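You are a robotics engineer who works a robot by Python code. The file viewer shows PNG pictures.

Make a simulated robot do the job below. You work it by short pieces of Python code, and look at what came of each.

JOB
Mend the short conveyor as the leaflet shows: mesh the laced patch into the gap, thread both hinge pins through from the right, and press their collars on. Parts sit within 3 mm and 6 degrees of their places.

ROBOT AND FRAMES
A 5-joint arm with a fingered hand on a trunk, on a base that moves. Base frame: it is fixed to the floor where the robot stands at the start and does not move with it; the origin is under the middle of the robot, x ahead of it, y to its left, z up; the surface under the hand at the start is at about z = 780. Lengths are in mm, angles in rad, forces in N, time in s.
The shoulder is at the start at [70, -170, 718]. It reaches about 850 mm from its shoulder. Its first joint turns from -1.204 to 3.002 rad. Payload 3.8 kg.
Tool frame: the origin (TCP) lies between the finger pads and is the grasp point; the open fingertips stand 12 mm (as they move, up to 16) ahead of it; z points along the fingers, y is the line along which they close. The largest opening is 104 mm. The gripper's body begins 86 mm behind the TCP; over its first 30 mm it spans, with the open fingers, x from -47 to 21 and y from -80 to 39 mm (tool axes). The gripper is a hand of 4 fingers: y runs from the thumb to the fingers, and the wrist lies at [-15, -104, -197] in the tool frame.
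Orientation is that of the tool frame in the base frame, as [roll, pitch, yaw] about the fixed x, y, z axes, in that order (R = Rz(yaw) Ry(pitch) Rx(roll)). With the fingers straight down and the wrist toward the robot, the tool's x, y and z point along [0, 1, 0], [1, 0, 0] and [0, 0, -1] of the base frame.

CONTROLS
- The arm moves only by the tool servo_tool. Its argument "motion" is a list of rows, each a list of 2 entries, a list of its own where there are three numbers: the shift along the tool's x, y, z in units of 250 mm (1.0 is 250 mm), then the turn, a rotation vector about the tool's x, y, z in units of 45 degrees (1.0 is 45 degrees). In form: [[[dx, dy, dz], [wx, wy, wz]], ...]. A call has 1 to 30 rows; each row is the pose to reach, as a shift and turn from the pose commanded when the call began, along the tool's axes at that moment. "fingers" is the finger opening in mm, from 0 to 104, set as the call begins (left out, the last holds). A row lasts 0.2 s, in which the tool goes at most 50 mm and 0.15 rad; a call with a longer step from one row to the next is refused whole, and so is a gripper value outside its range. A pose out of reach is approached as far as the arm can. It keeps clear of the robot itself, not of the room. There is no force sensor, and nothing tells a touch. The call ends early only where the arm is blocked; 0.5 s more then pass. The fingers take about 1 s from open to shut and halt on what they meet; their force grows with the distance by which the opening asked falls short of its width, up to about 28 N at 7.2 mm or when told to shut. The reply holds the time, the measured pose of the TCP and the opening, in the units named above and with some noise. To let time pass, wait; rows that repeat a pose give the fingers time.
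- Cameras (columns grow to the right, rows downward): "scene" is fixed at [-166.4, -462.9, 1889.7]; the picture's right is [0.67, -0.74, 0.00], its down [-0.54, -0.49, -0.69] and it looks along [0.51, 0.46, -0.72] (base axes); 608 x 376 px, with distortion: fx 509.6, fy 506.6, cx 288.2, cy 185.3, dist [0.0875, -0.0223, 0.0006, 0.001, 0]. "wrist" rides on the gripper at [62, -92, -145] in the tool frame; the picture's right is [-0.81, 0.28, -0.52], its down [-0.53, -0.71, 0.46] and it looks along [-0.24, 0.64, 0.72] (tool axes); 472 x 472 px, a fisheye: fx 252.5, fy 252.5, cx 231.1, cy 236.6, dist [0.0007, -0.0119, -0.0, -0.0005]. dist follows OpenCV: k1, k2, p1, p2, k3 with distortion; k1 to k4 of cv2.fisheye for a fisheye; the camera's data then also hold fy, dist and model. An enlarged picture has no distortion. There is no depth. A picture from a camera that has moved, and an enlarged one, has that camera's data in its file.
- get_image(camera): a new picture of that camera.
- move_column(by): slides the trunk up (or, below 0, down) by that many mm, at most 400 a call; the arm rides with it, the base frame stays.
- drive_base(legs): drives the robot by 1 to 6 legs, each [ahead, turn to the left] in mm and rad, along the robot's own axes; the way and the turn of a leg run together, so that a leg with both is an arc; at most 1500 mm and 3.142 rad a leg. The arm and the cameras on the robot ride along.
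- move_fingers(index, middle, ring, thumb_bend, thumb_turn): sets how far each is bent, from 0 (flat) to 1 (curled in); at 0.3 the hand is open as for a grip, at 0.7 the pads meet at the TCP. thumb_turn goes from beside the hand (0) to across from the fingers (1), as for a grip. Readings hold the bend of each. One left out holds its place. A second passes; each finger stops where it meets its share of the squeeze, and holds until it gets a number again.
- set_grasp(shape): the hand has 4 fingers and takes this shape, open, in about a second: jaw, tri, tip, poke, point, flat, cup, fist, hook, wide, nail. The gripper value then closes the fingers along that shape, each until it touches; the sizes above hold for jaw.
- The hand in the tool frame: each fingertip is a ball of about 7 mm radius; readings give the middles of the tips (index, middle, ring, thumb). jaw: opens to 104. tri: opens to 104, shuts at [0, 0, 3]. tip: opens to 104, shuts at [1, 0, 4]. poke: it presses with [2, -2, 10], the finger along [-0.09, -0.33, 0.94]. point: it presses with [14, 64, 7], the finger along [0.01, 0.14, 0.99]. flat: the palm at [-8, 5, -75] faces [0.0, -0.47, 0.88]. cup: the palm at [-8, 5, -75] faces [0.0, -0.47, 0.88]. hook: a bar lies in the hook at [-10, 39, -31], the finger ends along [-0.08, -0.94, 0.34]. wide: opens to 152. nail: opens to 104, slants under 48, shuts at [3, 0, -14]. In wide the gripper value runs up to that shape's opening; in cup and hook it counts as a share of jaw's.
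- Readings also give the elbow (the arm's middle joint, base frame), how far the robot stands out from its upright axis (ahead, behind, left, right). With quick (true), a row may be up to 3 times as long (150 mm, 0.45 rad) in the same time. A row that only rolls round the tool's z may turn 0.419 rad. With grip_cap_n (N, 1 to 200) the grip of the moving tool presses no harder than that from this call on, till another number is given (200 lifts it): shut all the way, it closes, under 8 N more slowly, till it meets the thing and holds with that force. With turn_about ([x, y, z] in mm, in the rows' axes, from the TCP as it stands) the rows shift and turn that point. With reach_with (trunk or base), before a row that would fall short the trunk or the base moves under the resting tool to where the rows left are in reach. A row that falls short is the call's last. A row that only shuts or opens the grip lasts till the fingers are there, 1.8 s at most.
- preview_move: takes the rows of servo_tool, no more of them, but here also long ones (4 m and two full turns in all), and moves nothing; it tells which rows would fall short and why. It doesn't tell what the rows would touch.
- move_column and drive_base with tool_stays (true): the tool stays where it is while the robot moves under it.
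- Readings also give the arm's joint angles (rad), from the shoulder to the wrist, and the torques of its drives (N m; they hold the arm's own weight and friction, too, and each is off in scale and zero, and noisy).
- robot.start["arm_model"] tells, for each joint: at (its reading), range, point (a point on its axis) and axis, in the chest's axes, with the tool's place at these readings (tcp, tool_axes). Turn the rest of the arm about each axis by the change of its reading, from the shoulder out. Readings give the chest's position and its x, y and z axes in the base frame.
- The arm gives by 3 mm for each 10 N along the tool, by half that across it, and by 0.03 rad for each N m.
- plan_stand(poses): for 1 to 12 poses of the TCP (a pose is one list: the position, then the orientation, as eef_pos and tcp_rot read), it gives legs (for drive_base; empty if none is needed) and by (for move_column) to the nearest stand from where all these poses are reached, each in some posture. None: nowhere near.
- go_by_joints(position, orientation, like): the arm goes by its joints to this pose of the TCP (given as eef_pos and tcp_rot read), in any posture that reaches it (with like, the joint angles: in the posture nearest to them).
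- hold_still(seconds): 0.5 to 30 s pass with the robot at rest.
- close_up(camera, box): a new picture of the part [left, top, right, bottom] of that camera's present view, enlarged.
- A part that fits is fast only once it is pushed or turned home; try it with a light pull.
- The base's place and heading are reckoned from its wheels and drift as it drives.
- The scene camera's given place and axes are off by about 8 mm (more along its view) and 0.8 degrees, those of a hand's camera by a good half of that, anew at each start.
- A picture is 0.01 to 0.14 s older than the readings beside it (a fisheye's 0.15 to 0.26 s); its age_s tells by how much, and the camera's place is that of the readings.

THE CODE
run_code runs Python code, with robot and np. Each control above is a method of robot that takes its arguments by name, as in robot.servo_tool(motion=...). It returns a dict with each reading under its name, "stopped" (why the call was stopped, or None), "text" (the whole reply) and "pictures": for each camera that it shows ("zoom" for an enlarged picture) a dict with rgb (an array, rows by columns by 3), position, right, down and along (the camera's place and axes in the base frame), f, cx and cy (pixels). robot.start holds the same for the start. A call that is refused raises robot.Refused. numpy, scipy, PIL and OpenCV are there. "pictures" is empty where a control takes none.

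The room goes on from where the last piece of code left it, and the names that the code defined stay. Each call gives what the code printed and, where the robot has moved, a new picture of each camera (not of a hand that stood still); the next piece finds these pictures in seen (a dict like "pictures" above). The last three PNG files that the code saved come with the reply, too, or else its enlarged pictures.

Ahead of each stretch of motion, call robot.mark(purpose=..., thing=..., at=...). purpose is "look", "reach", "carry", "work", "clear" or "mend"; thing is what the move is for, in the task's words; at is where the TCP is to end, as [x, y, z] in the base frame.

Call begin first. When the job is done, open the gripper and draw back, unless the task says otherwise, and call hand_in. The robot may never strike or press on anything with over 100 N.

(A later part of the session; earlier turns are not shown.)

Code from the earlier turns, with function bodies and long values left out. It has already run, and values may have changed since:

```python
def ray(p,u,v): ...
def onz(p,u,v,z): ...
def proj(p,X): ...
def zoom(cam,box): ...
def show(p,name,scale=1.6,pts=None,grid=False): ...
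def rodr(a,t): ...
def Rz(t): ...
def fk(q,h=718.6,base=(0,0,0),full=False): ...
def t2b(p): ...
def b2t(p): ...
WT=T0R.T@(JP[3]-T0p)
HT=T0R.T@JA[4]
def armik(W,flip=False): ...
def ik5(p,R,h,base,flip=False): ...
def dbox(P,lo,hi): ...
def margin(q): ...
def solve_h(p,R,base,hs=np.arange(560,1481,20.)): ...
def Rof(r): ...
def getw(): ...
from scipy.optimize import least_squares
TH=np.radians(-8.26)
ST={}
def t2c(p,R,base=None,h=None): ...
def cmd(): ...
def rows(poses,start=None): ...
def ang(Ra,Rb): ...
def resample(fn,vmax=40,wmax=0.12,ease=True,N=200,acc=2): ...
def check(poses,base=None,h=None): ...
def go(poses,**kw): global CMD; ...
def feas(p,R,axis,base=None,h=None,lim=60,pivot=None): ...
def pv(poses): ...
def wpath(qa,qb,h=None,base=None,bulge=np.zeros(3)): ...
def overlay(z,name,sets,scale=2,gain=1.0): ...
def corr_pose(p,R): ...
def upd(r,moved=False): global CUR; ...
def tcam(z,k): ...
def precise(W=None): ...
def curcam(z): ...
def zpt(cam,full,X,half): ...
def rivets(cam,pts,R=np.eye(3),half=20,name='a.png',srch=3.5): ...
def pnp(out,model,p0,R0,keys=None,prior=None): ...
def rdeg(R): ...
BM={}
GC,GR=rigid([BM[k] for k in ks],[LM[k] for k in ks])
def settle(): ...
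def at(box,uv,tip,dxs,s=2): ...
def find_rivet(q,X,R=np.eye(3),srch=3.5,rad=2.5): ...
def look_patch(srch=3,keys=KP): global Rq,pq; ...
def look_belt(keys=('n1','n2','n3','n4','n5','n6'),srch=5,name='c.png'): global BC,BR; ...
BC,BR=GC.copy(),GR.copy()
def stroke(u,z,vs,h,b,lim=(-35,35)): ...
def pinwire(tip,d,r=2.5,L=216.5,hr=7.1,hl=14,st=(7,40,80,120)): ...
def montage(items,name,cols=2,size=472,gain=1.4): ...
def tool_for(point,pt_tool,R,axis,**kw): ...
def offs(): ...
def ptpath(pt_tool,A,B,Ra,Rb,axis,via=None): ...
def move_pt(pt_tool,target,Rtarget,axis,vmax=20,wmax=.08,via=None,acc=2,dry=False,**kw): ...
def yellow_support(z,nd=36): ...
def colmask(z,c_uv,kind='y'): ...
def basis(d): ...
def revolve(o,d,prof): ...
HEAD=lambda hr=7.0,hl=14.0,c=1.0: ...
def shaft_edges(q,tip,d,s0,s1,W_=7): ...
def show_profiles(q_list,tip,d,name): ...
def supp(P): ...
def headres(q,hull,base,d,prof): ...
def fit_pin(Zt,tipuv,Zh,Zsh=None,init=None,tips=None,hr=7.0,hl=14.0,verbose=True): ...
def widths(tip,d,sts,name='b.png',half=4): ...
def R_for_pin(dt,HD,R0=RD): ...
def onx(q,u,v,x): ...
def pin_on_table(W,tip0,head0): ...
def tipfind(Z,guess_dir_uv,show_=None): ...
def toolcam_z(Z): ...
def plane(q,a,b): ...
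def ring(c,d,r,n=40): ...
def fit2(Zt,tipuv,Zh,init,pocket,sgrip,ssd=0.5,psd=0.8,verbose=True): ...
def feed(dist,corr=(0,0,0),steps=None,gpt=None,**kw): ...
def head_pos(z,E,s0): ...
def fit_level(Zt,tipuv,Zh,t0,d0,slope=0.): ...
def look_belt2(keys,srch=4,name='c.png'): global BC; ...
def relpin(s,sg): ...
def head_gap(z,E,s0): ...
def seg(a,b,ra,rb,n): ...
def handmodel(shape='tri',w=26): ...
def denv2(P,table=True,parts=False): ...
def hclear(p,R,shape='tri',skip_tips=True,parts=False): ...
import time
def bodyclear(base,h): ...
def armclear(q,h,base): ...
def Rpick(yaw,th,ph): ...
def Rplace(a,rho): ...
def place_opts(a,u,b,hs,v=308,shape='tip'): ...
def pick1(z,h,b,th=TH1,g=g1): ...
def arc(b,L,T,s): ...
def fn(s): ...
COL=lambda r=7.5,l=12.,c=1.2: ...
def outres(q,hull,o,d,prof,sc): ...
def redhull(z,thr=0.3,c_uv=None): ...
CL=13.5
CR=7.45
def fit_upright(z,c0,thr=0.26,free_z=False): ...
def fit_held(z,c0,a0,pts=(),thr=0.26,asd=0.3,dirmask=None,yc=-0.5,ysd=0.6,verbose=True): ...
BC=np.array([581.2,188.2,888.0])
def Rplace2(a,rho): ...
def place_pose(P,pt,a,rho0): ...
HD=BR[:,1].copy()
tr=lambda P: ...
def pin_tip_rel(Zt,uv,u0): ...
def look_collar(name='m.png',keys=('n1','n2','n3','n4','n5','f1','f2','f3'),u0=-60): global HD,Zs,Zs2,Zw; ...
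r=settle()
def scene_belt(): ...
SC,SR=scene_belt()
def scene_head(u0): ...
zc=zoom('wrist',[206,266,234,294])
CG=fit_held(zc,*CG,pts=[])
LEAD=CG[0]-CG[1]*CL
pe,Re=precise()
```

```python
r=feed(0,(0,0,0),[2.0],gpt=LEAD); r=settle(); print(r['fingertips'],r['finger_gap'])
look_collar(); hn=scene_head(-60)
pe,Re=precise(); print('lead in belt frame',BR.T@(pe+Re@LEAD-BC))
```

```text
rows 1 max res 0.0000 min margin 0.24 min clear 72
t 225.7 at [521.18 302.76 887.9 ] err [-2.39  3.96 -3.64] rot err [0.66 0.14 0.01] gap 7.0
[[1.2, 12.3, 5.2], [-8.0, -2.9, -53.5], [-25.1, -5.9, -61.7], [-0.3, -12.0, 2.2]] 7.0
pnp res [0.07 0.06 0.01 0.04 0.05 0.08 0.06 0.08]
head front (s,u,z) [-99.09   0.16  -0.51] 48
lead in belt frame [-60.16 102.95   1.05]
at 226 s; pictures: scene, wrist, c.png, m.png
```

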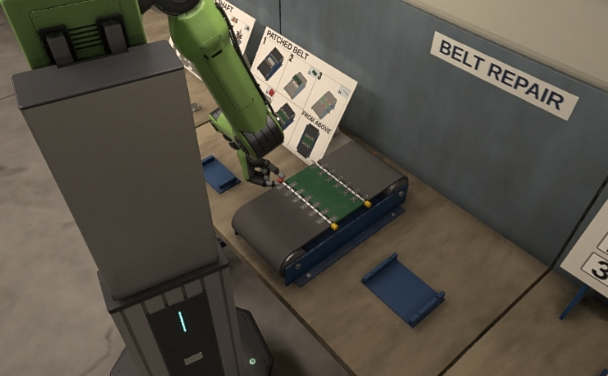

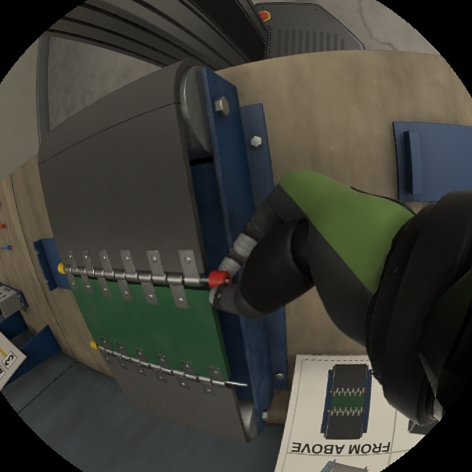

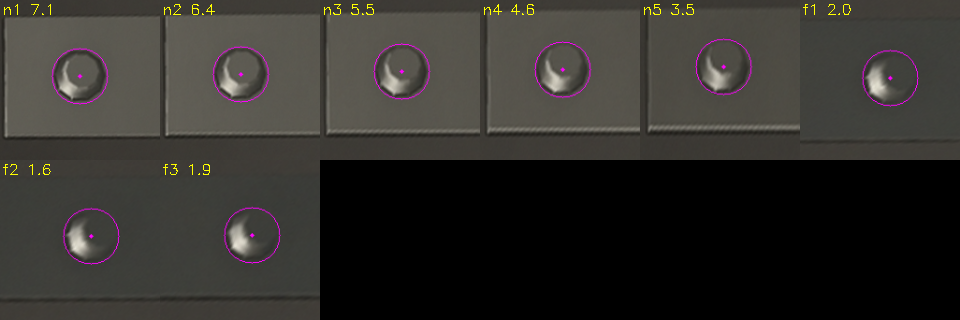

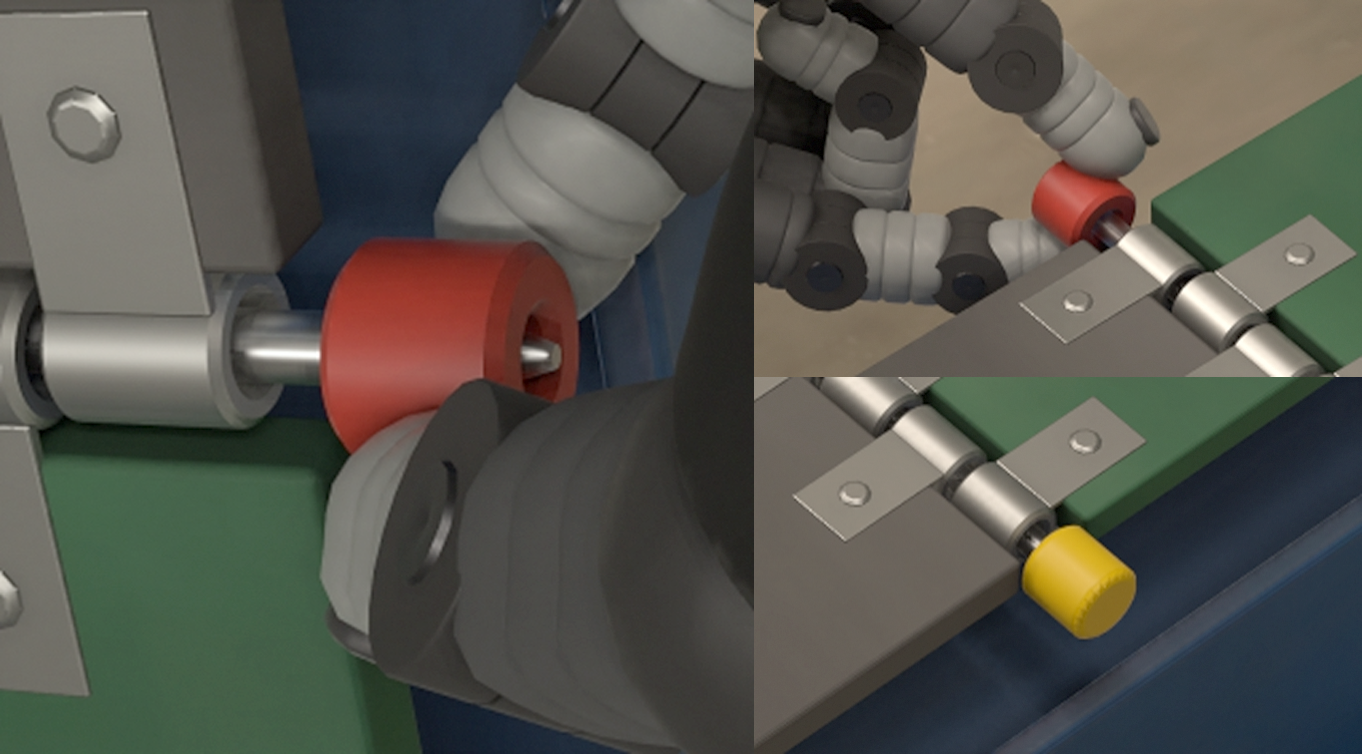

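```python
r=feed(0,(0,0,0),[-1.8],gpt=LEAD); r=settle(); hn=scene_head(-60)
PT=np.array([0.4,-0.4,3.5]); g2=np.array([876.9-2,268.5+1.5,789.8])
R2p=Rpick(100,-16,4); p2p=g2-R2p@PT
s=solve_h(p2p,R2p,ST['base'],np.arange(1120,1400,10.)); print(s)
h2,q2=s[0]
print(hclear(p2p,R2p,'tip',parts=True),armclear(q2,h2,ST['base']))
for dz in (20,60,100,150,200,ST['h']-h2):
    print(dz,{k:round(v) for k,v in hclear(p2p+[0,0,dz],R2p,'tip',parts=True).items()})
p0,R0=cmd(); f1=feas(p0+HD*26+[0,0,4],R0,HD); qb=f1[3]
for bul in ([0,0,0],[0,0,60],[0,40,70],[-30,30,90]):
    w2=wpath(qb,q2,bulge=np.array(bul,float))
    try:
        P=[w2(s_) for s_ in np.linspace(0,1,15)]
        print(bul,[tuple(np.round(p).astype(int).tolist())+(round(hclear(p,R,'tip')),) for p,R in P])
    except Exception as e: print(bul,e)
```

```text
rows 1 max res 0.0000 min margin 0.25 min clear 70
t 226.7 at [521.55 301.5  887.9 ] err [-1.99  4.46 -3.64] rot err [0.71 0.35 0.08] gap 7.3
head front (s,u,z) [-100.17    0.13   -0.51] 48
[(1245.8834205281744, array([-0.94,  1.26,  0.67,  0.91,  0.76]))]
{'table': 13.96846109217006, 'wall': 14.116333854822528, 'belt': 11.109531938547807, 'plate': 13.619996438345556, 'leaflet': 10.452719347019354, 'riser': 370.77943226718486} 18.218772821922357
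20 {'table': 34, 'wall': 14, 'belt': 20, 'plate': 21, 'leaflet': 10, 'riser': 374}
60 {'table': 74, 'wall': 14, 'belt': 40, 'plate': 39, 'leaflet': 10, 'riser': 381}
100 {'table': 114, 'wall': 14, 'belt': 55, 'plate': 57, 'leaflet': 10, 'riser': 391}
150 {'table': 164, 'wall': 14, 'belt': 84, 'plate': 91, 'leaflet': 10, 'riser': 409}
200 {'table': 214, 'wall': 14, 'belt': 122, 'plate': 134, 'leaflet': 10, 'riser': 432}
236.5165794718257 {'table': 250, 'wall': 14, 'belt': 153, 'plate': 167, 'leaflet': 19, 'riser': 451}
[0, 0, 0] [(524, 323, 896, 19), (579, 329, 895, 26), (632, 338, 902, 40), (680, 348, 913, 54), (720, 358, 927, 40), (750, 365, 940, 21), (772, 367, 949, 9), (785, 361, 955, 3), (792, 345, 957, 0), (794, 318, 958, 5), (794, 281, 961, 33), (798, 249, 969, 44), (809, 240, 982, 46), (832, 249, 1000, 37), (874, 271, 1030, 14)]
[0, 0, 60] 'NoneType' object is not subscriptable
[0, 40, 70] 'NoneType' object is not subscriptable
[-30, 30, 90] 'NoneType' object is not subscriptable
at 227 s; pictures: scene, wrist, 1470_zoom.png
```

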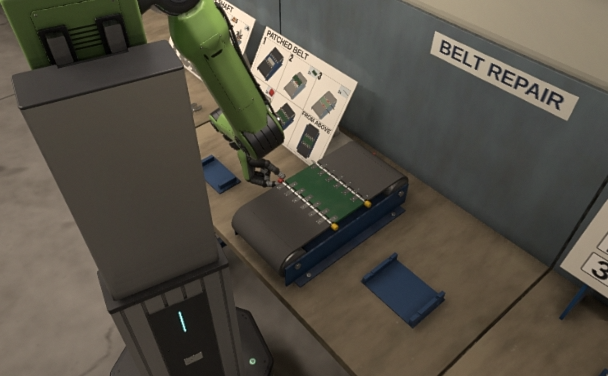

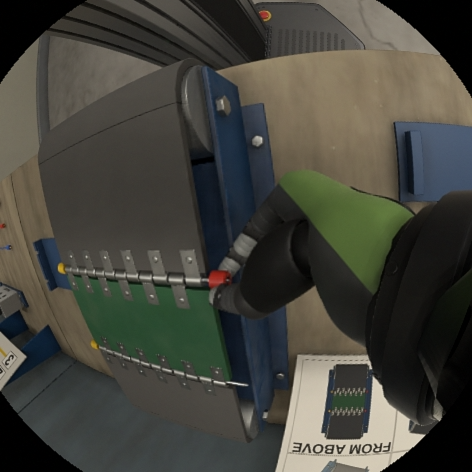

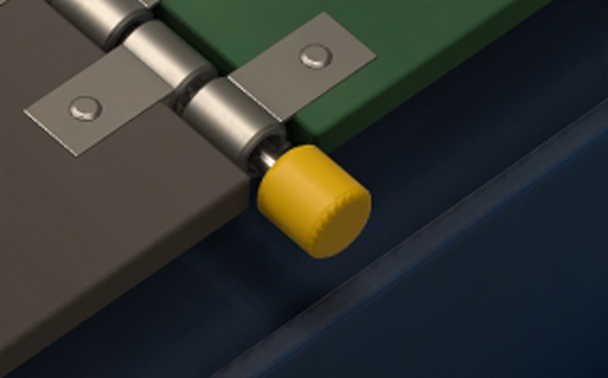

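```python
from scipy.optimize import minimize
def bez(qa,qc,qb,h=None): 
    h=ST['h'] if h is None else h
    return lambda s:fk((1-s)**2*qa+2*s*(1-s)*qc+s*s*qb,h,ST['base'])
def optpath(qa,qb,want=45,h=None,shape='tip'):
    h=ST['h'] if h is None else h; S=np.linspace(0,1,21)
    ca=hclear(*fk(qa,h,ST['base']),shape); cb=hclear(*fk(qb,h,ST['base']),shape)
    need=np.minimum(want,np.minimum(ca+S*150,cb+(1-S)*150))
    def cost(qc):
        Q=[(1-s)**2*qa+2*s*(1-s)*qc+s*s*qb for s in S]; P=[fk(q,h,ST['base']) for q in Q]
        Ls=sum(np.linalg.norm(P[i+1][0]-P[i][0])+150*ang(P[i][1],P[i+1][1]) for i in range(20))
        c=np.array([hclear(p,R,shape) for p,R in P]); ac=np.array([armclear(q,h,ST['base']) for q in Q[::2]])
        return Ls+3*np.sum(np.maximum(need-c,0)**2)/10+3*np.sum(np.maximum(need[::2]-ac,0)**2)/10+1e4*sum(max(0.12-margin(q),0) for q in Q)+2e3*sum(max(q[1]-1.35,0) for q in Q)
    s=minimize(cost,(qa+qb)/2,method='Powell',options=dict(maxfev=900,xtol=1e-2,ftol=1e-3)); return s.x
s=solve_h(p2p+[-18,-4,0],R2p,ST['base'],np.arange(1120,1400,10.)); print(s)
fT=feas(p2p+[-18,-4,ST['h']-h2],R2p,(0,0,1)); qT=fT[3]; print(qT,np.degrees(fT[2]),hclear(fT[0],fT[1],'tip',parts=True))
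t0=time.time(); qc=optpath(qb,qT); print(time.time()-t0,qc)
w2=bez(qb,qc,qT)
def fn(s):
    if s<0.1:
        f=feas(p0+(HD*26+[0,0,4])*s/0.1,R0,HD); return f[0],f[1]
    return w2((s-0.1)/0.9)
path=resample(fn,36,0.13,N=150,acc=2); check(path)
print([tuple(np.round(p).astype(int).tolist())+(round(hclear(p,R,'tip')),) for p,R in path]); pv(path)
```

```text
[(1268.4974023351165, array([-0.94,  1.22,  0.73,  0.85,  0.72]))]
[-0.98  1.26  0.68  1.    0.64] 8.792043024452324 {'table': 250.48504056399565, 'wall': 21.303181012399136, 'belt': 143.36794125296183, 'plate': 161.69093678190288, 'leaflet': 30.764515600462147, 'riser': 434.18633452563375}
12.910847902297974 [-1.06  0.84  2.06  0.34  0.06]
rows 24 max res 0.0004 min margin 0.17 min clear 20
[(524, 306, 893, 5), (526, 323, 894, 19), (542, 326, 886, 19), (557, 331, 879, 26), (571, 338, 873, 33), (585, 346, 870, 36), (597, 356, 868, 41), (606, 366, 868, 49), (614, 377, 869, 57), (619, 388, 872, 66), (622, 397, 876, 71), (624, 403, 881, 72), (625, 404, 887, 70), (630, 399, 895, 65), (644, 384, 905, 57), (669, 363, 917, 49), (696, 344, 930, 43), (723, 328, 943, 44), (751, 313, 958, 44), (779, 299, 974, 34), (807, 287, 992, 27), (833, 276, 1011, 28), (850, 269, 1024, 26), (856, 267, 1030, 21)]
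preview: every row is in reach
at 227 s; pictures: scene, wrist
```

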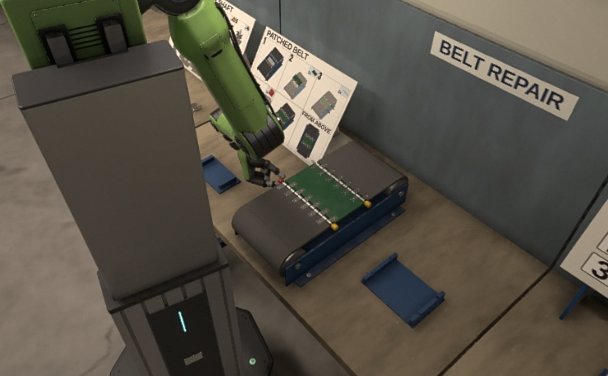

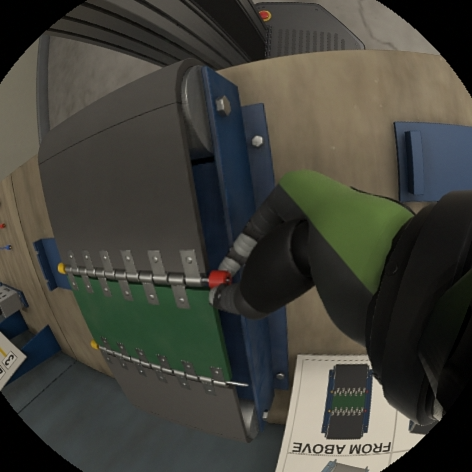

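```python
robot.mark(purpose='clear',thing='collar',at=[float(v) for v in t2b(path[1][0])])
r=go([(p0,R0)]+path[:2],fingers=22)
robot.mark(purpose='reach',thing='second collar',at=[float(v) for v in t2b(p2p)])
r=go(path[2:],fingers=27); r=settle(); print(r['fingertips'],ST['q'])
W=getw()['pictures']['wrist']; q=curcam(W)
wall=[[912,v,780.5] for v in range(100,400,20)]; leaf=[[695+160*t,338,780+260*t] for t in np.linspace(0,1,10)]
overlay(W,'w.png',[(q,[g2+[0,0,4]]+wall+leaf+[BC+BR@BM[k] for k in BM],(255,0,255))],gain=1.8)
Sf=robot.get_image(camera='scene')['pictures']['scene']; zs=zoom('scene',[270,155,390,235]); show(zs,'c.png',1.5)
```

```text
t 229.2 at [524.29 327.06 889.7 ] err [-1.67  3.81 -4.58] rot err [ 0.29  0.32 -0.19] gap 22.6
!! time_s: 232.8
eef_pos: [754.0, 238.4, 937.6]
tcp_rot: [3.077, 0.293, -2.847]
finger_gap: 25.7
shape: tip
bend: [0.6, 0.93, 0.95, 0.61, 1.0]
fingertips: [[0.5, 20.1, 4.1], [-8.8, -2.6, -47.5], [-24.5, -6.6, -55.1], [-0.5, -21.6, 2.8]]
joint angles: [-0.967, 1.079, 0.0, 1.166, 0.0, 0.667, 0.38]
joint torques: [-2.71, 11.85, 0.18, 0.77, 0.08, 0.37, 0.07]
elbow: [605.0, 77.8, 1367.8]
out of reach, approached as far as the arm can: row 16 (row 16: the arm can't take that pose from this posture; short by 12.0 mm and 0.017 rad)
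joints allow a turn about the tool's z of: [0.0, 0.0]
trunk travel left (down, up): [-934.0, 6.0]
robot x, y, heading: [185.7, 289.3, 1.206]
stands out: [272.0, 272.0, 309.0, 648.0]
chest position: [181.5, 289.2, 1481.3]
chest axes: [[0.3608, 0.9327, 0.0], [-0.9327, 0.3608, 0.0004], [0.0003, -0.0001, 1.0]]
t 232.8 at [714.23 336.66 937.6 ] err [0. 0. 0.] rot err [ 0.  0. -0.] gap 25.7
[[0.5, 20.1, 4.1], [-8.8, -2.6, -47.5], [-24.5, -6.6, -55.1], [-0.5, -21.6, 2.8]] [-0.96  1.08  1.17  0.66  0.38]
at 233 s; pictures: scene, wrist, w.png, c.png
```

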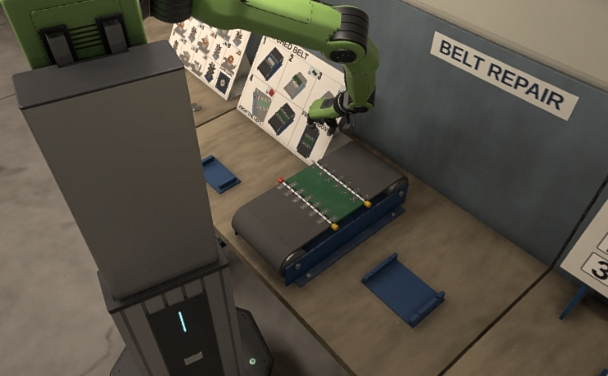

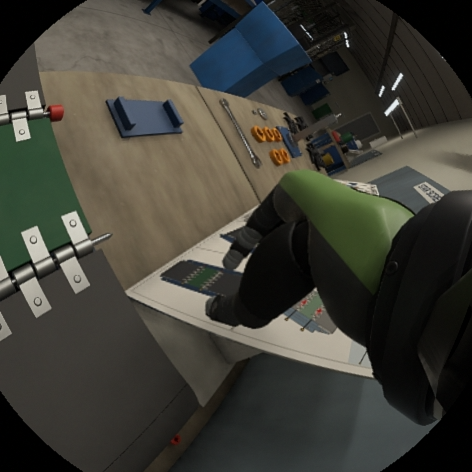

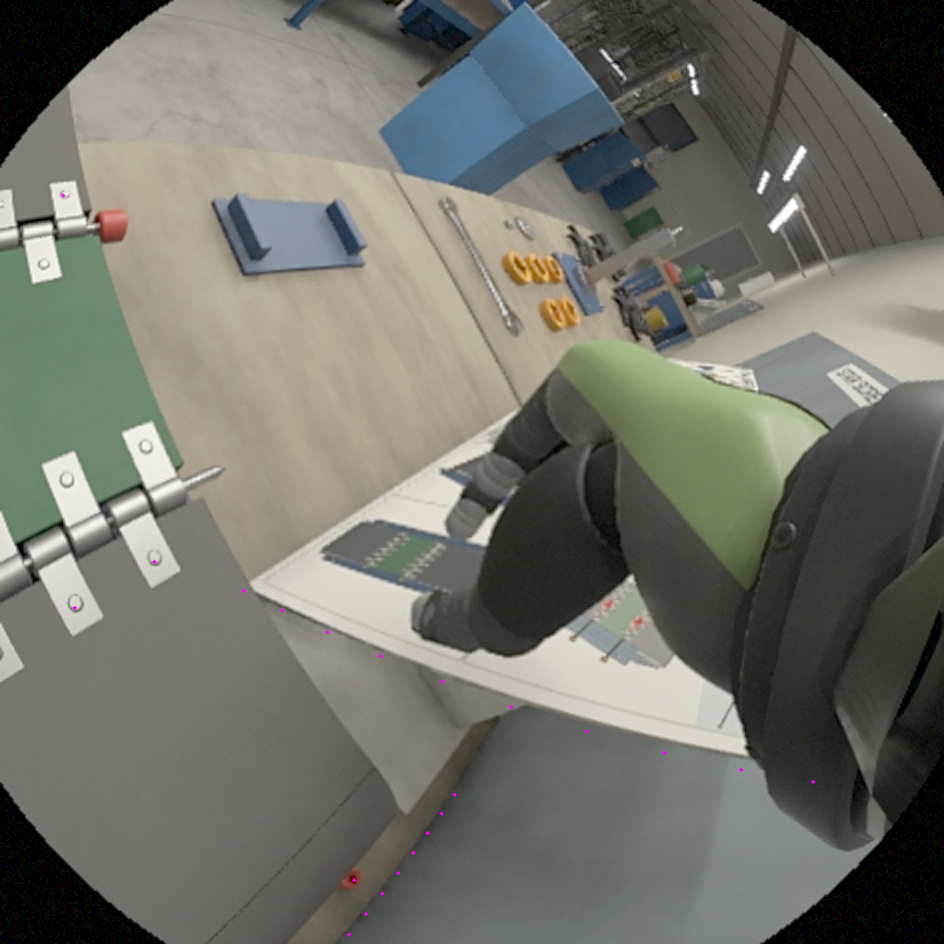

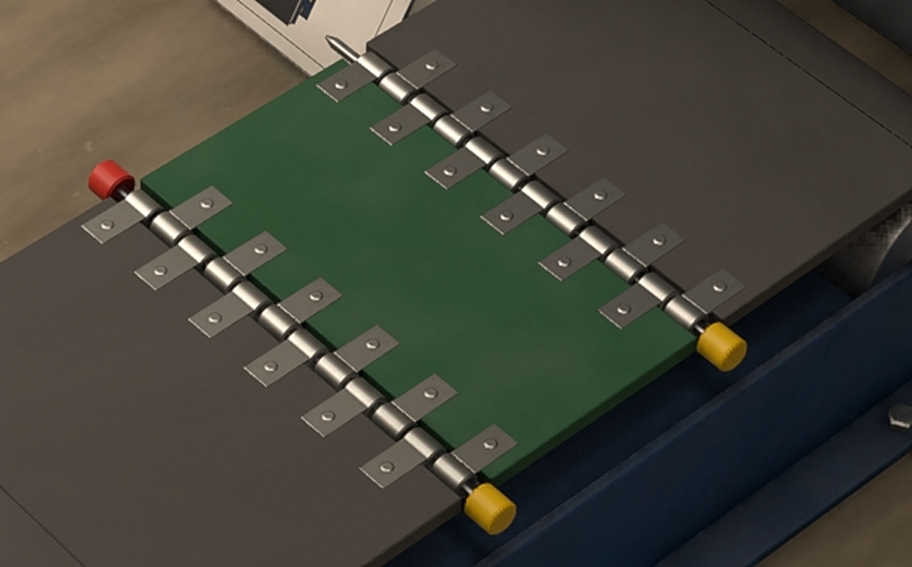

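```python
qm,res=ik5(ST['p'],ST['R'],ST['h'],ST['base']); print('ik of measured pose',qm,res,'read',ST['q'])
pf,Rf_=fk(ST['q'],ST['h'],ST['base']); print('fk-measured',pf-ST['p'],rdeg(Rf_@ST['R'].T))
print('row 16',ik5(*path[17],ST['h'],ST['base']),'row 15',ik5(*path[16],ST['h'],ST['base']))
print(robot.start['arm_model'])
ob,W=look_belt(keys=('n1','f1','f2'),srch=5) if False else (None,W)
z1=zoom('wrist',[150,385,240,472]); z2=zoom('wrist',[110,270,250,410]); show(z1,'a.png',2); show(z2,'b.png',2)
```

```text
ik of measured pose [-0.96  1.07  1.16  0.67  0.37] -0.008616924429037184 read [-0.96  1.08  1.17  0.66  0.38]
fk-measured [-0.45  1.74  1.39] [-0.02 -0.05  0.04]
row 16 (array([-0.98,  1.1 ,  1.13,  0.7 ,  0.4 ]), np.float64(0.0001124400002624549)) row 15 (array([-0.97,  1.05,  1.23,  0.59,  0.33]), np.float64(8.220840985837521e-05))
{'at': [2.21604, -0.08465, 0.0, 0.41993, 0.0, -1.9902, 0.08447], 'range': [[-1.15192, 2.96706], [-0.40143, 2.56563], [0.0, 0.0], [0.03491, 2.51327], [0.0, 0.0], [-2.00713, 2.00713], [-3.00197, 3.00197]], 'point': [[70.0, -100.3, 0.1], [70.0, -169.5, 0.1], [151.1, -160.9, 61.1], [322.4, -140.8, 227.2], [392.0, -132.8, 292.0], [484.9, -117.9, 460.3], [518.0, -117.9, 416.4]], 'axis': [[0.0, -1.0, 0.0001], [0.6014, -0.0001, -0.7989], [0.0, 0.0, 0.0], [0.0675, -0.9964, 0.0509], [0.0, 0.0, 0.0], [0.0675, -0.9964, 0.0509], [0.6018, 0.0, -0.7986]], 'slides': [False, False, False, False, False, False, False], 'tcp': [589.3, -102.9, 263.0], 'tool_axes': [[-0.0001, 1.0, -0.0001], [1.0, 0.0001, 0.0], [0.0, -0.0001, -1.0]]}
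at 233 s; pictures: a.png, b.png
```

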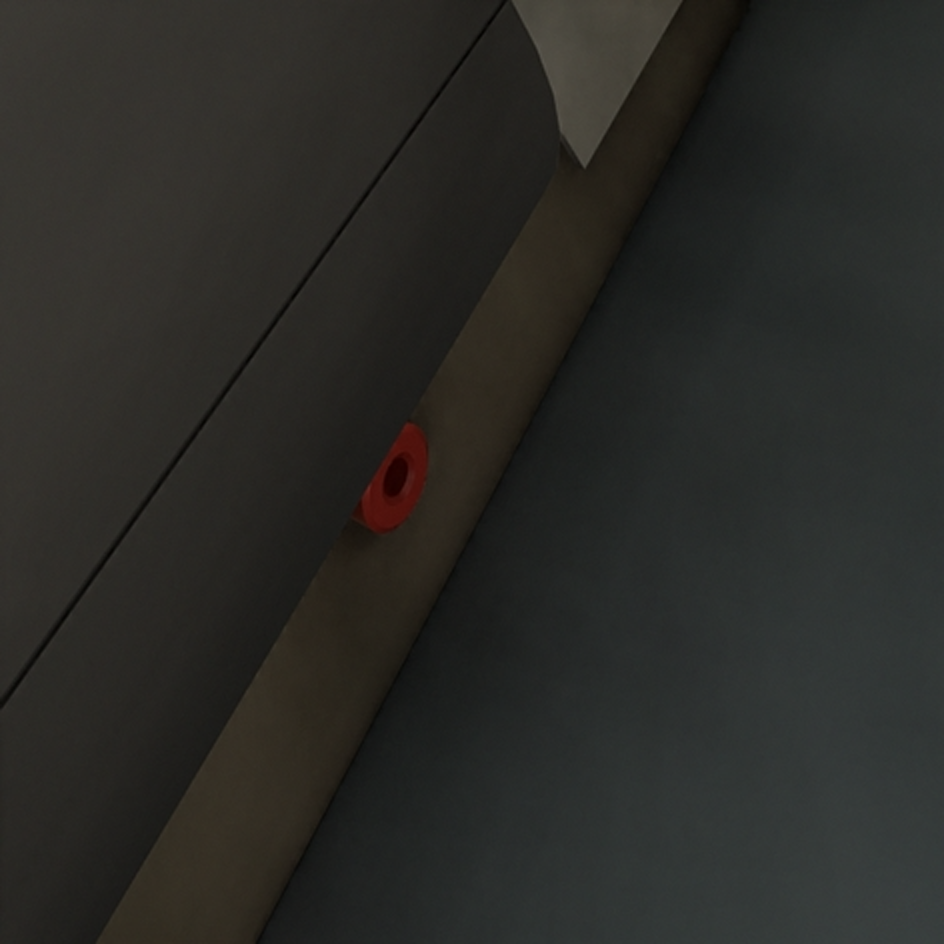

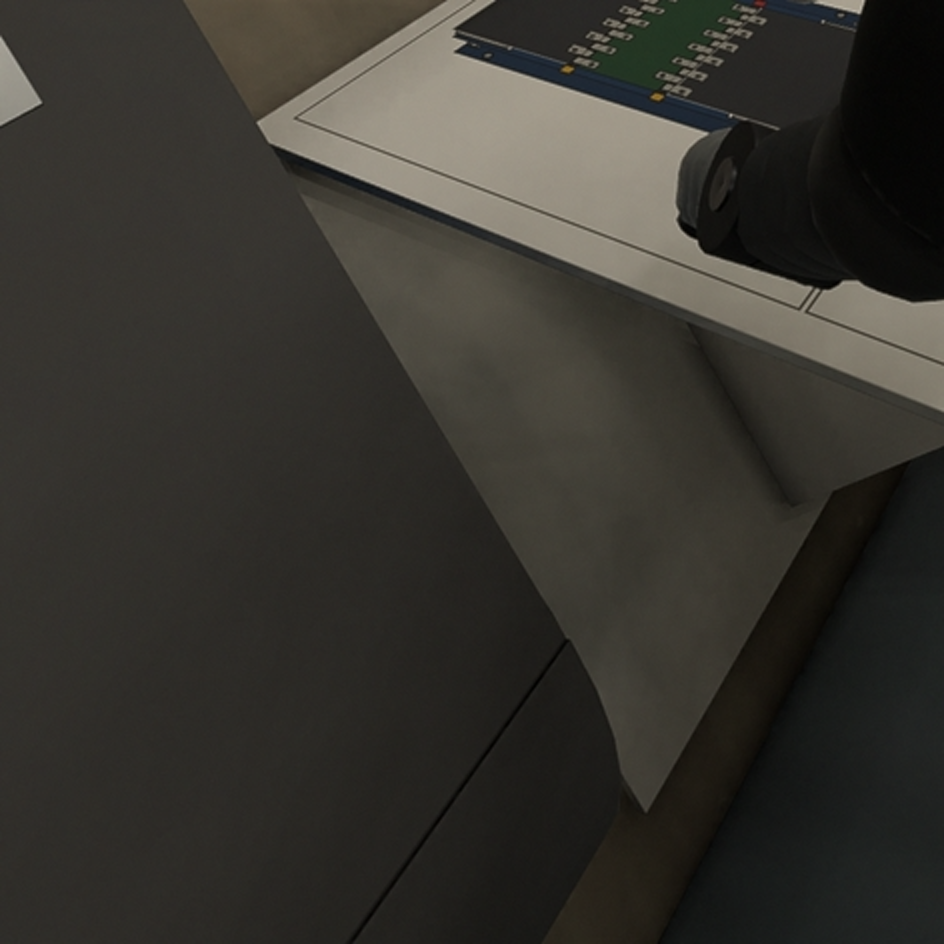

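```python
qa_=curcam(z1); qb_=curcam(z2)
print('collar',onz(qa_,199,238.5,794),'wall',onz(qa_,374,5,780.5),onz(qa_,129,470,780.5),'foot',onz(qa_,292.5,82.5,783))
o,n=plane(qb_,(137.5,74),(470,207.5))
qs=tcam(Sf,'s'); zt=zoom('scene',[330,65,380,125]); show(zt,'a.png',1.5)
for uv in ((357,82.5),(316,163)):
    o1,d1=ray(qs,*uv); print('board edge',o1+d1*((o-o1)@n)/(d1@n))
p0,R0=cmd(); f0=feas(p0,R0,(0,0,1)); qn=f0[3]
fn=bez(qn,(qn+qT)/2,qT); path=resample(fn,25,0.08,N=60,acc=2); check(path)
print([tuple(np.round(p).astype(int).tolist())+(round(hclear(p,R,'tip')),) for p,R in path]); 
r=robot.preview_move(motion=rows(path)); print(r['text'])
```

```text
collar [874.56 269.98 794.  ] wall [910.21 401.   780.5 ] [908.49 222.82 780.5 ] foot [885.04 336.61 783.  ]
board edge [ 844.51  336.09 1044.49]
board edge [744.84 388.23 751.35]
rows 10 max res 0.0004 min margin 0.18 min clear 20
[(719, 334, 939, 44), (732, 327, 944, 45), (751, 316, 952, 41), (771, 306, 962, 32), (789, 297, 974, 28), (808, 288, 986, 25), (825, 280, 1000, 23), (842, 272, 1015, 28), (852, 268, 1026, 25), (856, 266, 1030, 21)]
would fall short: row 8, 9, 10 (row 8: the arm can't take that pose from this posture; short by 23.0 mm and 0.017 rad; no clear posture reaches the last pose from here; with reach_with the robot looks for a place from which the rows are in reach)
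fingertips at the last pose, as now bent (base frame): [[880.0, 169.0, 1024.0], [878.0, 149.0, 1077.0], [891.0, 149.0, 1090.0], [887.0, 129.0, 1028.0]]
at 233 s; pictures: scene, wrist, a.png
```

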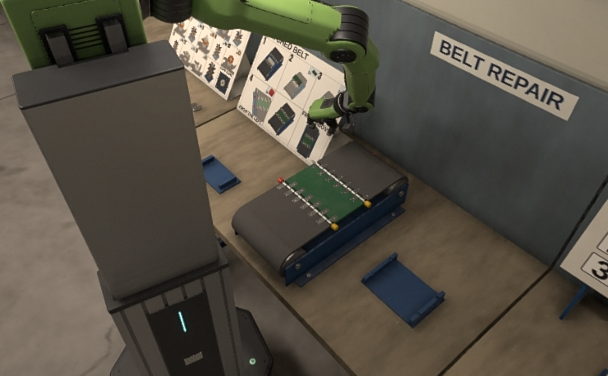

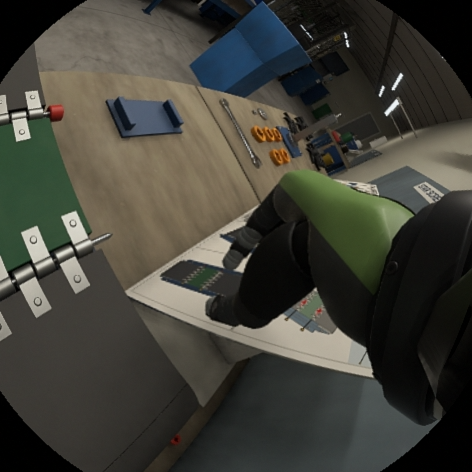

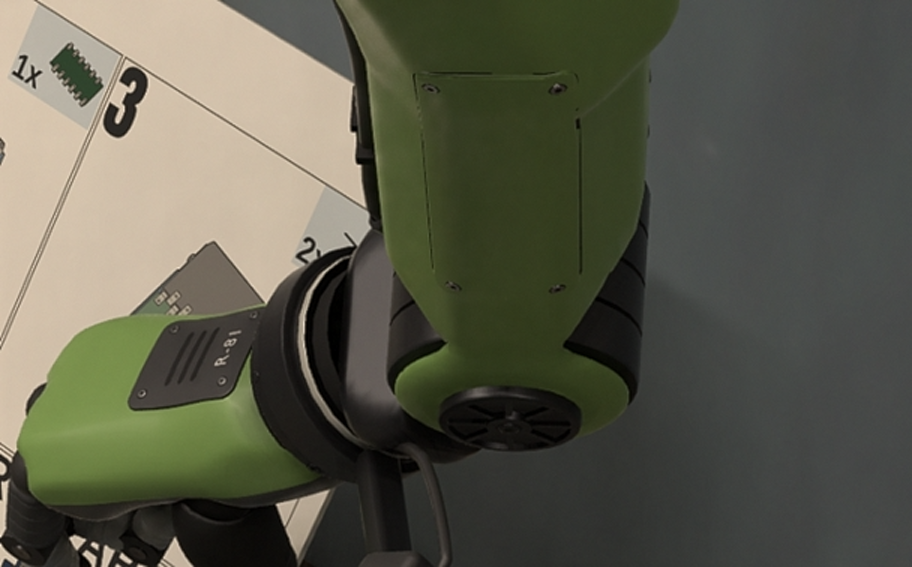

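```python
OFF=np.array([-2.8,1.4,0.])   # local shift of the room as seen from this stand
def denv2(P,table=True,parts=False):
    P=P-OFF; d={}
    if table: d['table']=dbox(P,[330,-1500,735],[913,2000,780.5])
    d['wall']=dbox(P,[911.5,-1500,0],[960,2000,1300])
    du=np.maximum(np.maximum(396-P[:,0],P[:,0]-768),0); rr=np.hypot(du,P[:,2]-840)-51.6
    q=np.stack([rr,np.abs(P[:,1]-186)-103],1); d['belt']=np.linalg.norm(np.maximum(q,0),axis=1)+np.minimum(q.max(1),0)
    d['plate']=np.minimum(dbox(P,[352,295,780],[812,300,860.5]),dbox(P,[352,72,780],[812,77,860.5]))
    A_=np.array([695,780.]); B_=np.array([848,1046.]); e=(B_-A_)/np.linalg.norm(B_-A_); a=np.array([-e[1],e[0]])
    s=(P[:,[0,2]]-A_)@a; l=(P[:,[0,2]]-A_)@e; dl=1e9
    for lo,hi in ((335,750),(-800,-370),(800,1250)):
        q=np.stack([np.abs(s+4)-6,l-np.linalg.norm(B_-A_),lo-P[:,1],P[:,1]-hi],1); dl=np.minimum(dl,np.linalg.norm(np.maximum(q,0),axis=1)+np.minimum(q.max(1),0))
    d['leaflet']=np.minimum(dl,np.minimum(dbox(P,[695,335,780],[889,750,785]),dbox(P,[780,420,780],[889,680,1000]))); d['riser']=dbox(P,[420,438,780],[487,617,805])
    return d if parts else np.min(list(d.values()),0)
g2=np.array([874.6,270,789.8]); out=[]
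for yaw in range(70,131,5):
  for th in (-24,-20,-17,-14,-11):
    for ph in (-8,-4,0,4,8):
        R=Rpick(yaw,th,ph); p=g2-R@PT; c=min(hclear(p+[0,0,dz],R,'tip') for dz in (0,30,80,160,220))
        if c<6: continue
        for h,q in solve_h(p,R,ST['base'],np.arange(1100,1480,12.)):
            out.append((yaw,th,ph,c,h,armclear(q,h,ST['base']),*q))
out=np.array(out)
for o in out[np.argsort(-out[:,3])]: print(np.round(o,2))
```

```text
[ 100.    -17.      0.     11.72 1239.95   14.29   -0.88    1.22    0.59    1.01    0.72]
[ 100.    -17.     -4.      9.73 1225.07    9.67   -0.83    1.21    0.5     1.14    0.71]
[  95.    -17.      0.      9.38 1255.93   23.78   -0.86    1.2     0.62    0.92    0.76]
[ 105.    -17.      4.      9.07 1237.46   10.2    -0.95    1.27    0.64    0.98    0.69]
[ 100.    -17.      4.      9.03 1251.12   18.71   -0.93    1.24    0.68    0.89    0.74]
[ 105.    -17.      8.      8.61 1248.64   15.63   -0.99    1.29    0.72    0.86    0.71]
[ 100.    -14.      4.      8.24 1236.28    8.19   -0.96    1.28    0.65    0.95    0.8 ]
[ 100.    -20.      0.      7.65 1254.43   24.36   -0.85    1.19    0.6     0.96    0.65]
[ 100.    -20.      4.      7.32 1265.06   29.11   -0.89    1.21    0.69    0.83    0.67]
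[  95.    -17.      4.      7.26 1263.74   27.     -0.91    1.22    0.71    0.8     0.79]
[ 105.    -20.     -4.      7.12 1219.31    8.36   -0.83    1.21    0.48    1.19    0.61]
[  95.    -20.      4.      7.11 1277.56   37.51   -0.87    1.18    0.72    0.75    0.72]
[  95.    -14.     -8.      7.04 1213.26    7.17   -0.78    1.2     0.43    1.22    0.8 ]
[  95.    -14.     -4.      6.92 1228.96   10.41   -0.84    1.21    0.52    1.09    0.81]
[  90.    -17.      0.      6.83 1270.76   33.01   -0.84    1.17    0.65    0.83    0.8 ]
[  95.    -17.     -4.      6.76 1244.68   20.33   -0.81    1.18    0.54    1.04    0.74]
[  95.    -14.      0.      6.74 1240.73   13.48   -0.89    1.23    0.61    0.98    0.83]
[  95.    -14.      4.      6.5  1249.23   16.35   -0.95    1.26    0.69    0.87    0.85]
[ 100.    -20.      8.      6.45 1272.35   33.6    -0.94    1.23    0.77    0.72    0.7 ]
[ 105.    -20.      0.      6.28 1237.44   14.48   -0.87    1.22    0.57    1.05    0.62]
[  90.    -17.      4.      6.22 1275.3    34.99   -0.9     1.2     0.74    0.72    0.84]
[ 100.    -17.      8.      6.15 1259.1    22.92   -0.98    1.27    0.76    0.77    0.77]
at 233 s; pictures: none, as the robot has not moved
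```

```python
def reach_ok(poses):
    r=robot.preview_move(motion=rows(poses)); return not r.get('would fall short'),r
def slack_axis(p,R,h=None):
    h=ST['h'] if h is None else h; b=ST['base']; Rb=Rz(b[2]); pc=Rb.T@(p-np.array([b[0],b[1],h])); s=armik(pc+Rb.T@R@WT); n=Rb@s[5]; m=np.cross(R@HT,n); return m/np.linalg.norm(m)
def window(p,R,ts=np.arange(-4,4.1,0.5)):
    m=slack_axis(p,R); Wp=p+R@WT; o=[]
    for t in ts:
        Rr=rodr(m,np.radians(t))@R; o.append(reach_ok([(Wp-Rr@WT,Rr)])[0])
    return ts[np.array(o)]
R2p=Rpick(98,-17.5,0); p2p=g2-R2p@PT
h2,q2=solve_h(p2p,R2p,ST['base'],np.arange(1120,1400,10.))[0]; print(h2,q2,hclear(p2p,R2p,'tip',parts=True),armclear(q2,h2,ST['base']))
for s_ in (0,0.5,1):
    p,R=fk(qn+(q2-qn)*s_,ST['h'],ST['base']); print(s_,np.round(p),window(p,R))
```

```text
1248.9441574664795 [-0.87  1.21  0.61  0.96  0.72] {'table': 16.40484750838675, 'wall': 11.406209498945145, 'belt': 11.976864702273538, 'plate': 15.995890806258569, 'leaflet': 27.457197699878627, 'riser': 374.77046028020646} 19.809088528237794
0 [714. 337. 938.] [-2.  -1.5 -1.  -0.5  0.   0.5  1. ]
0.5 [800. 303. 971.] [-4.  -3.5 -3.  -2.5]
1 [ 874.  270. 1027.] []
at 233 s; pictures: scene, wrist
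```

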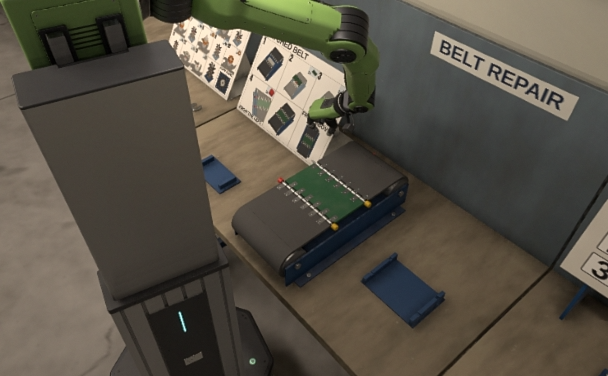

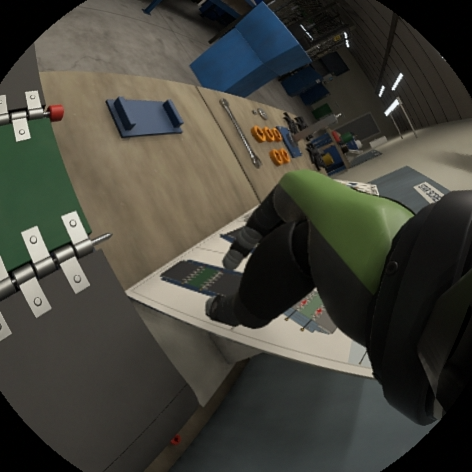

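```python
r=robot.preview_move(motion=[[[0,0,0],[0,0,0]]]); print(r['text']); print(r.keys())
key=[k for k in r if k.startswith('fingertips')][0]
Rm=Rof(CUR); print(np.array(CUR['eef_pos'])+np.array(CUR['fingertips'])@Rm.T)
```

```text
every row is in reach
fingertips at the last pose, as now bent (base frame): [[746.0, 257.0, 934.0], [748.0, 231.0, 984.0], [762.0, 230.0, 996.0], [758.0, 218.0, 933.0]]
dict_keys(['stopped', 'text', 'every row is in reach', 'fingertips at the last pose, as now bent (base frame)', 'pictures'])
[[748.42 258.25 934.38]
 [750.47 231.71 984.94]
 [764.08 231.16 996.54]
 [761.84 218.74 933.34]]
at 233 s; pictures: scene, wrist
```

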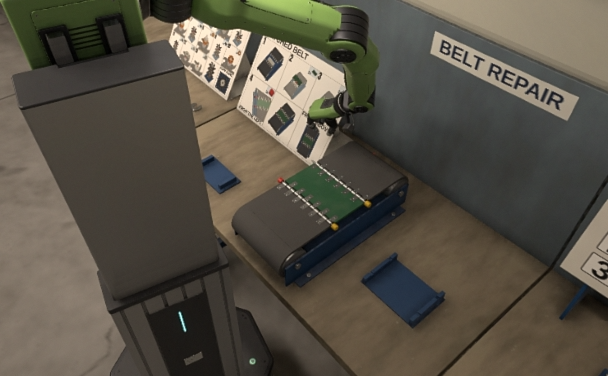

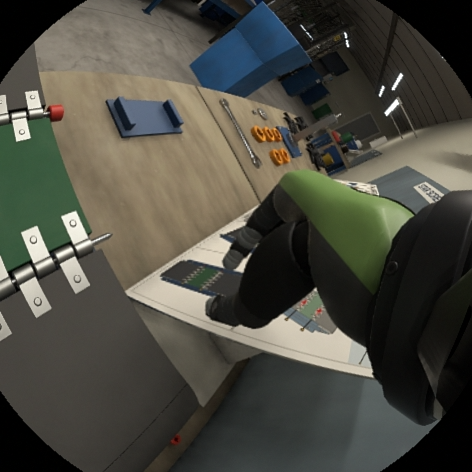

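```python
def read_cmd():
    key='fingertips at the last pose, as now bent (base frame)'
    def tips(m): return np.array(robot.preview_move(motion=[[m,[0,0,0]]])[key]).mean(0)
    A=[];B=[]
    for i in range(3):
        e=np.zeros(3); e[i]=6.; a,b=tips(e.tolist()),tips((-e).tolist()); A.append((a-b)/3000); B.append((a+b)/2)
    U,_,Vt=np.linalg.svd(np.array(A).T); R=U@Vt; p=np.mean(B,0)-R@np.array(CUR['fingertips']).mean(0)
    p,R=corr_pose(p,R); return b2t(p),Rz(-TH)@R
pc_,Rc_=read_cmd(); p0,R0=cmd(); print(pc_-p0,rdeg(Rc_@R0.T),ik5(pc_,Rc_,ST['h'],ST['base']))
CMD=list(t2c(pc_,Rc_))
for s_ in (0,0.25,0.5,0.75,1):
    p,R=fk(qn+(q2-qn)*s_,ST['h'],ST['base']); print(s_,np.round(p),window(p,R,np.arange(-10,4.1,1.)))
```

```text
[-2.62 -0.98 -1.09] [-0.15 -0.26 -0.23] (array([-0.97,  1.07,  1.17,  0.66,  0.37]), np.float64(0.0004969687348401603))
0 [714. 337. 938.] [-1.  0.  1.]
0.25 [758. 319. 951.] [-2. -1.  0.  1.]
0.5 [800. 303. 971.] [-2.]
0.75 [839. 286. 996.] []
1 [ 874.  270. 1027.] []
at 233 s; pictures: scene, wrist
```

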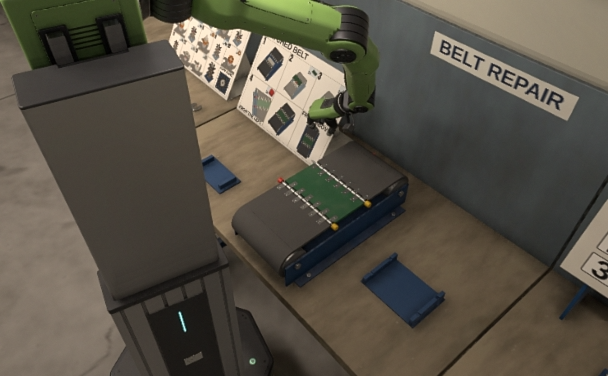

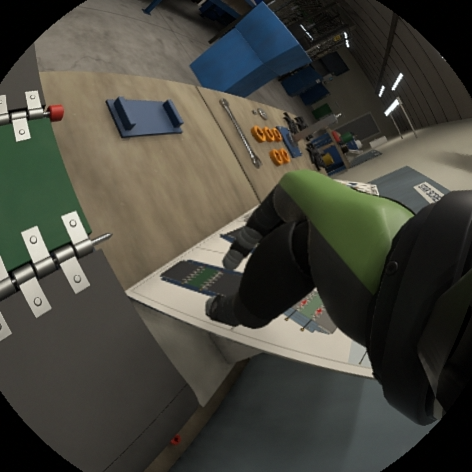

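```python
qn=ik5(pc_,Rc_,ST['h'],ST['base'])[0]
for vm in (25,12,7):
    path=resample(bez(qn,(qn+q2)/2,q2),vm,0.08,N=60,acc=2)[:30]; ok,r=reach_ok(path); print(vm,len(path),r['text'].split('\n')[0])
for s_ in (0.5,0.75,1):
    p,R=fk(qn+(q2-qn)*s_,ST['h'],ST['base']); print(s_,reach_ok([(p,R)])[1]['text'].split('\n')[0])
```

```text
25 11 every row is in reach
12 19 every row is in reach
7 30 every row is in reach
0.5 would fall short: row 1 (row 1: the arm can't take that pose from this posture; short by 74.0 mm and 0.105 rad; another posture of the arm reaches the last pose; with reach_with the robot looks for a place from which the rows are in reach)
0.75 would fall short: row 1 (row 1: the arm can't take that pose from this posture; short by 136.0 mm and 0.209 rad; another posture of the arm reaches the last pose; with reach_with the robot looks for a place from which the rows are in reach)
1 would fall short: row 1 (row 1: the arm can't take that pose from this posture; short by 191.0 mm and 0.297 rad; another posture of the arm reaches the last pose; with reach_with the robot looks for a place from which the rows are in reach)
at 233 s; pictures: scene, wrist
```

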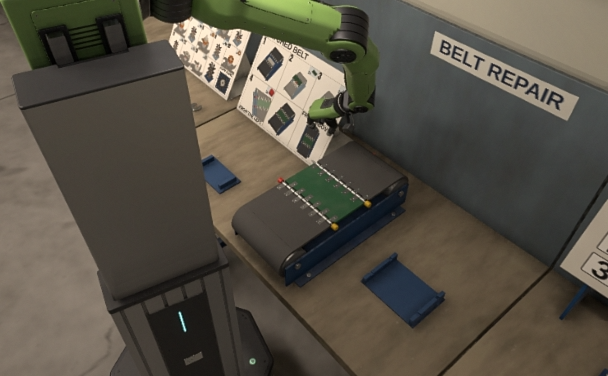

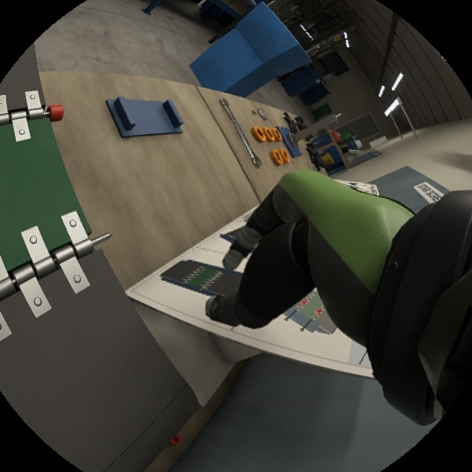

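```python
pe,Re=precise(); dlt=pe-pc_; print(dlt)
h2,q2=solve_h(p2p-dlt+[-5,0,0],R2p,ST['base'],np.arange(1120,1400,10.))[0]; print(h2,q2)
qc=(qn+q2)/2
path=resample(bez(qn,qc,q2),20,0.08,N=60,acc=2); check(path); print([round(hclear(p+dlt,R,'tip')) for p,R in path]); ok,r=reach_ok(path); print(ok)
r=go(path); r=settle(); print(r['fingertips'],ST['q'])
W=getw()['pictures']['wrist']; q=curcam(W); pe,Re=precise(W); print(pe+Re@PT,hclear(pe,Re,'tip',parts=True))
wall=[[908.7,v,780.5] for v in range(100,400,20)]
overlay(W,'w.png',[(q,[g2+[0,0,4]]+wall+[BC+BR@BM[k] for k in BM],(255,0,255))],gain=1.8)
```

```text
[1.92 3.3  0.1 ]
1257.8078429870875 [-0.87  1.19  0.62  0.95  0.71]
rows 12 max res 0.0003 min margin 0.19 min clear 21
[40, 35, 30, 20, 9, 6, 0, 3, 5, 9, 10, 12]
True
t 236.1 at [ 868.28  266.88 1018.2 ] err [ 1.24 -0.15  0.36] rot err [0.3  0.07 0.03] gap 25.7
[[0.5, 20.1, 4.1], [-8.8, -2.6, -47.5], [-24.5, -6.6, -55.1], [-0.5, -21.6, 2.8]] [-0.86  1.19  0.61  0.96  0.71]
[ 869.3   267.61 1014.08] {'table': 240.70268626069839, 'wall': 16.52622766670231, 'belt': 142.15512329001996, 'plate': 156.59324206421158, 'leaflet': 14.808662352862079, 'riser': 445.97692854624177}
at 237 s; pictures: scene, wrist, w.png
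```

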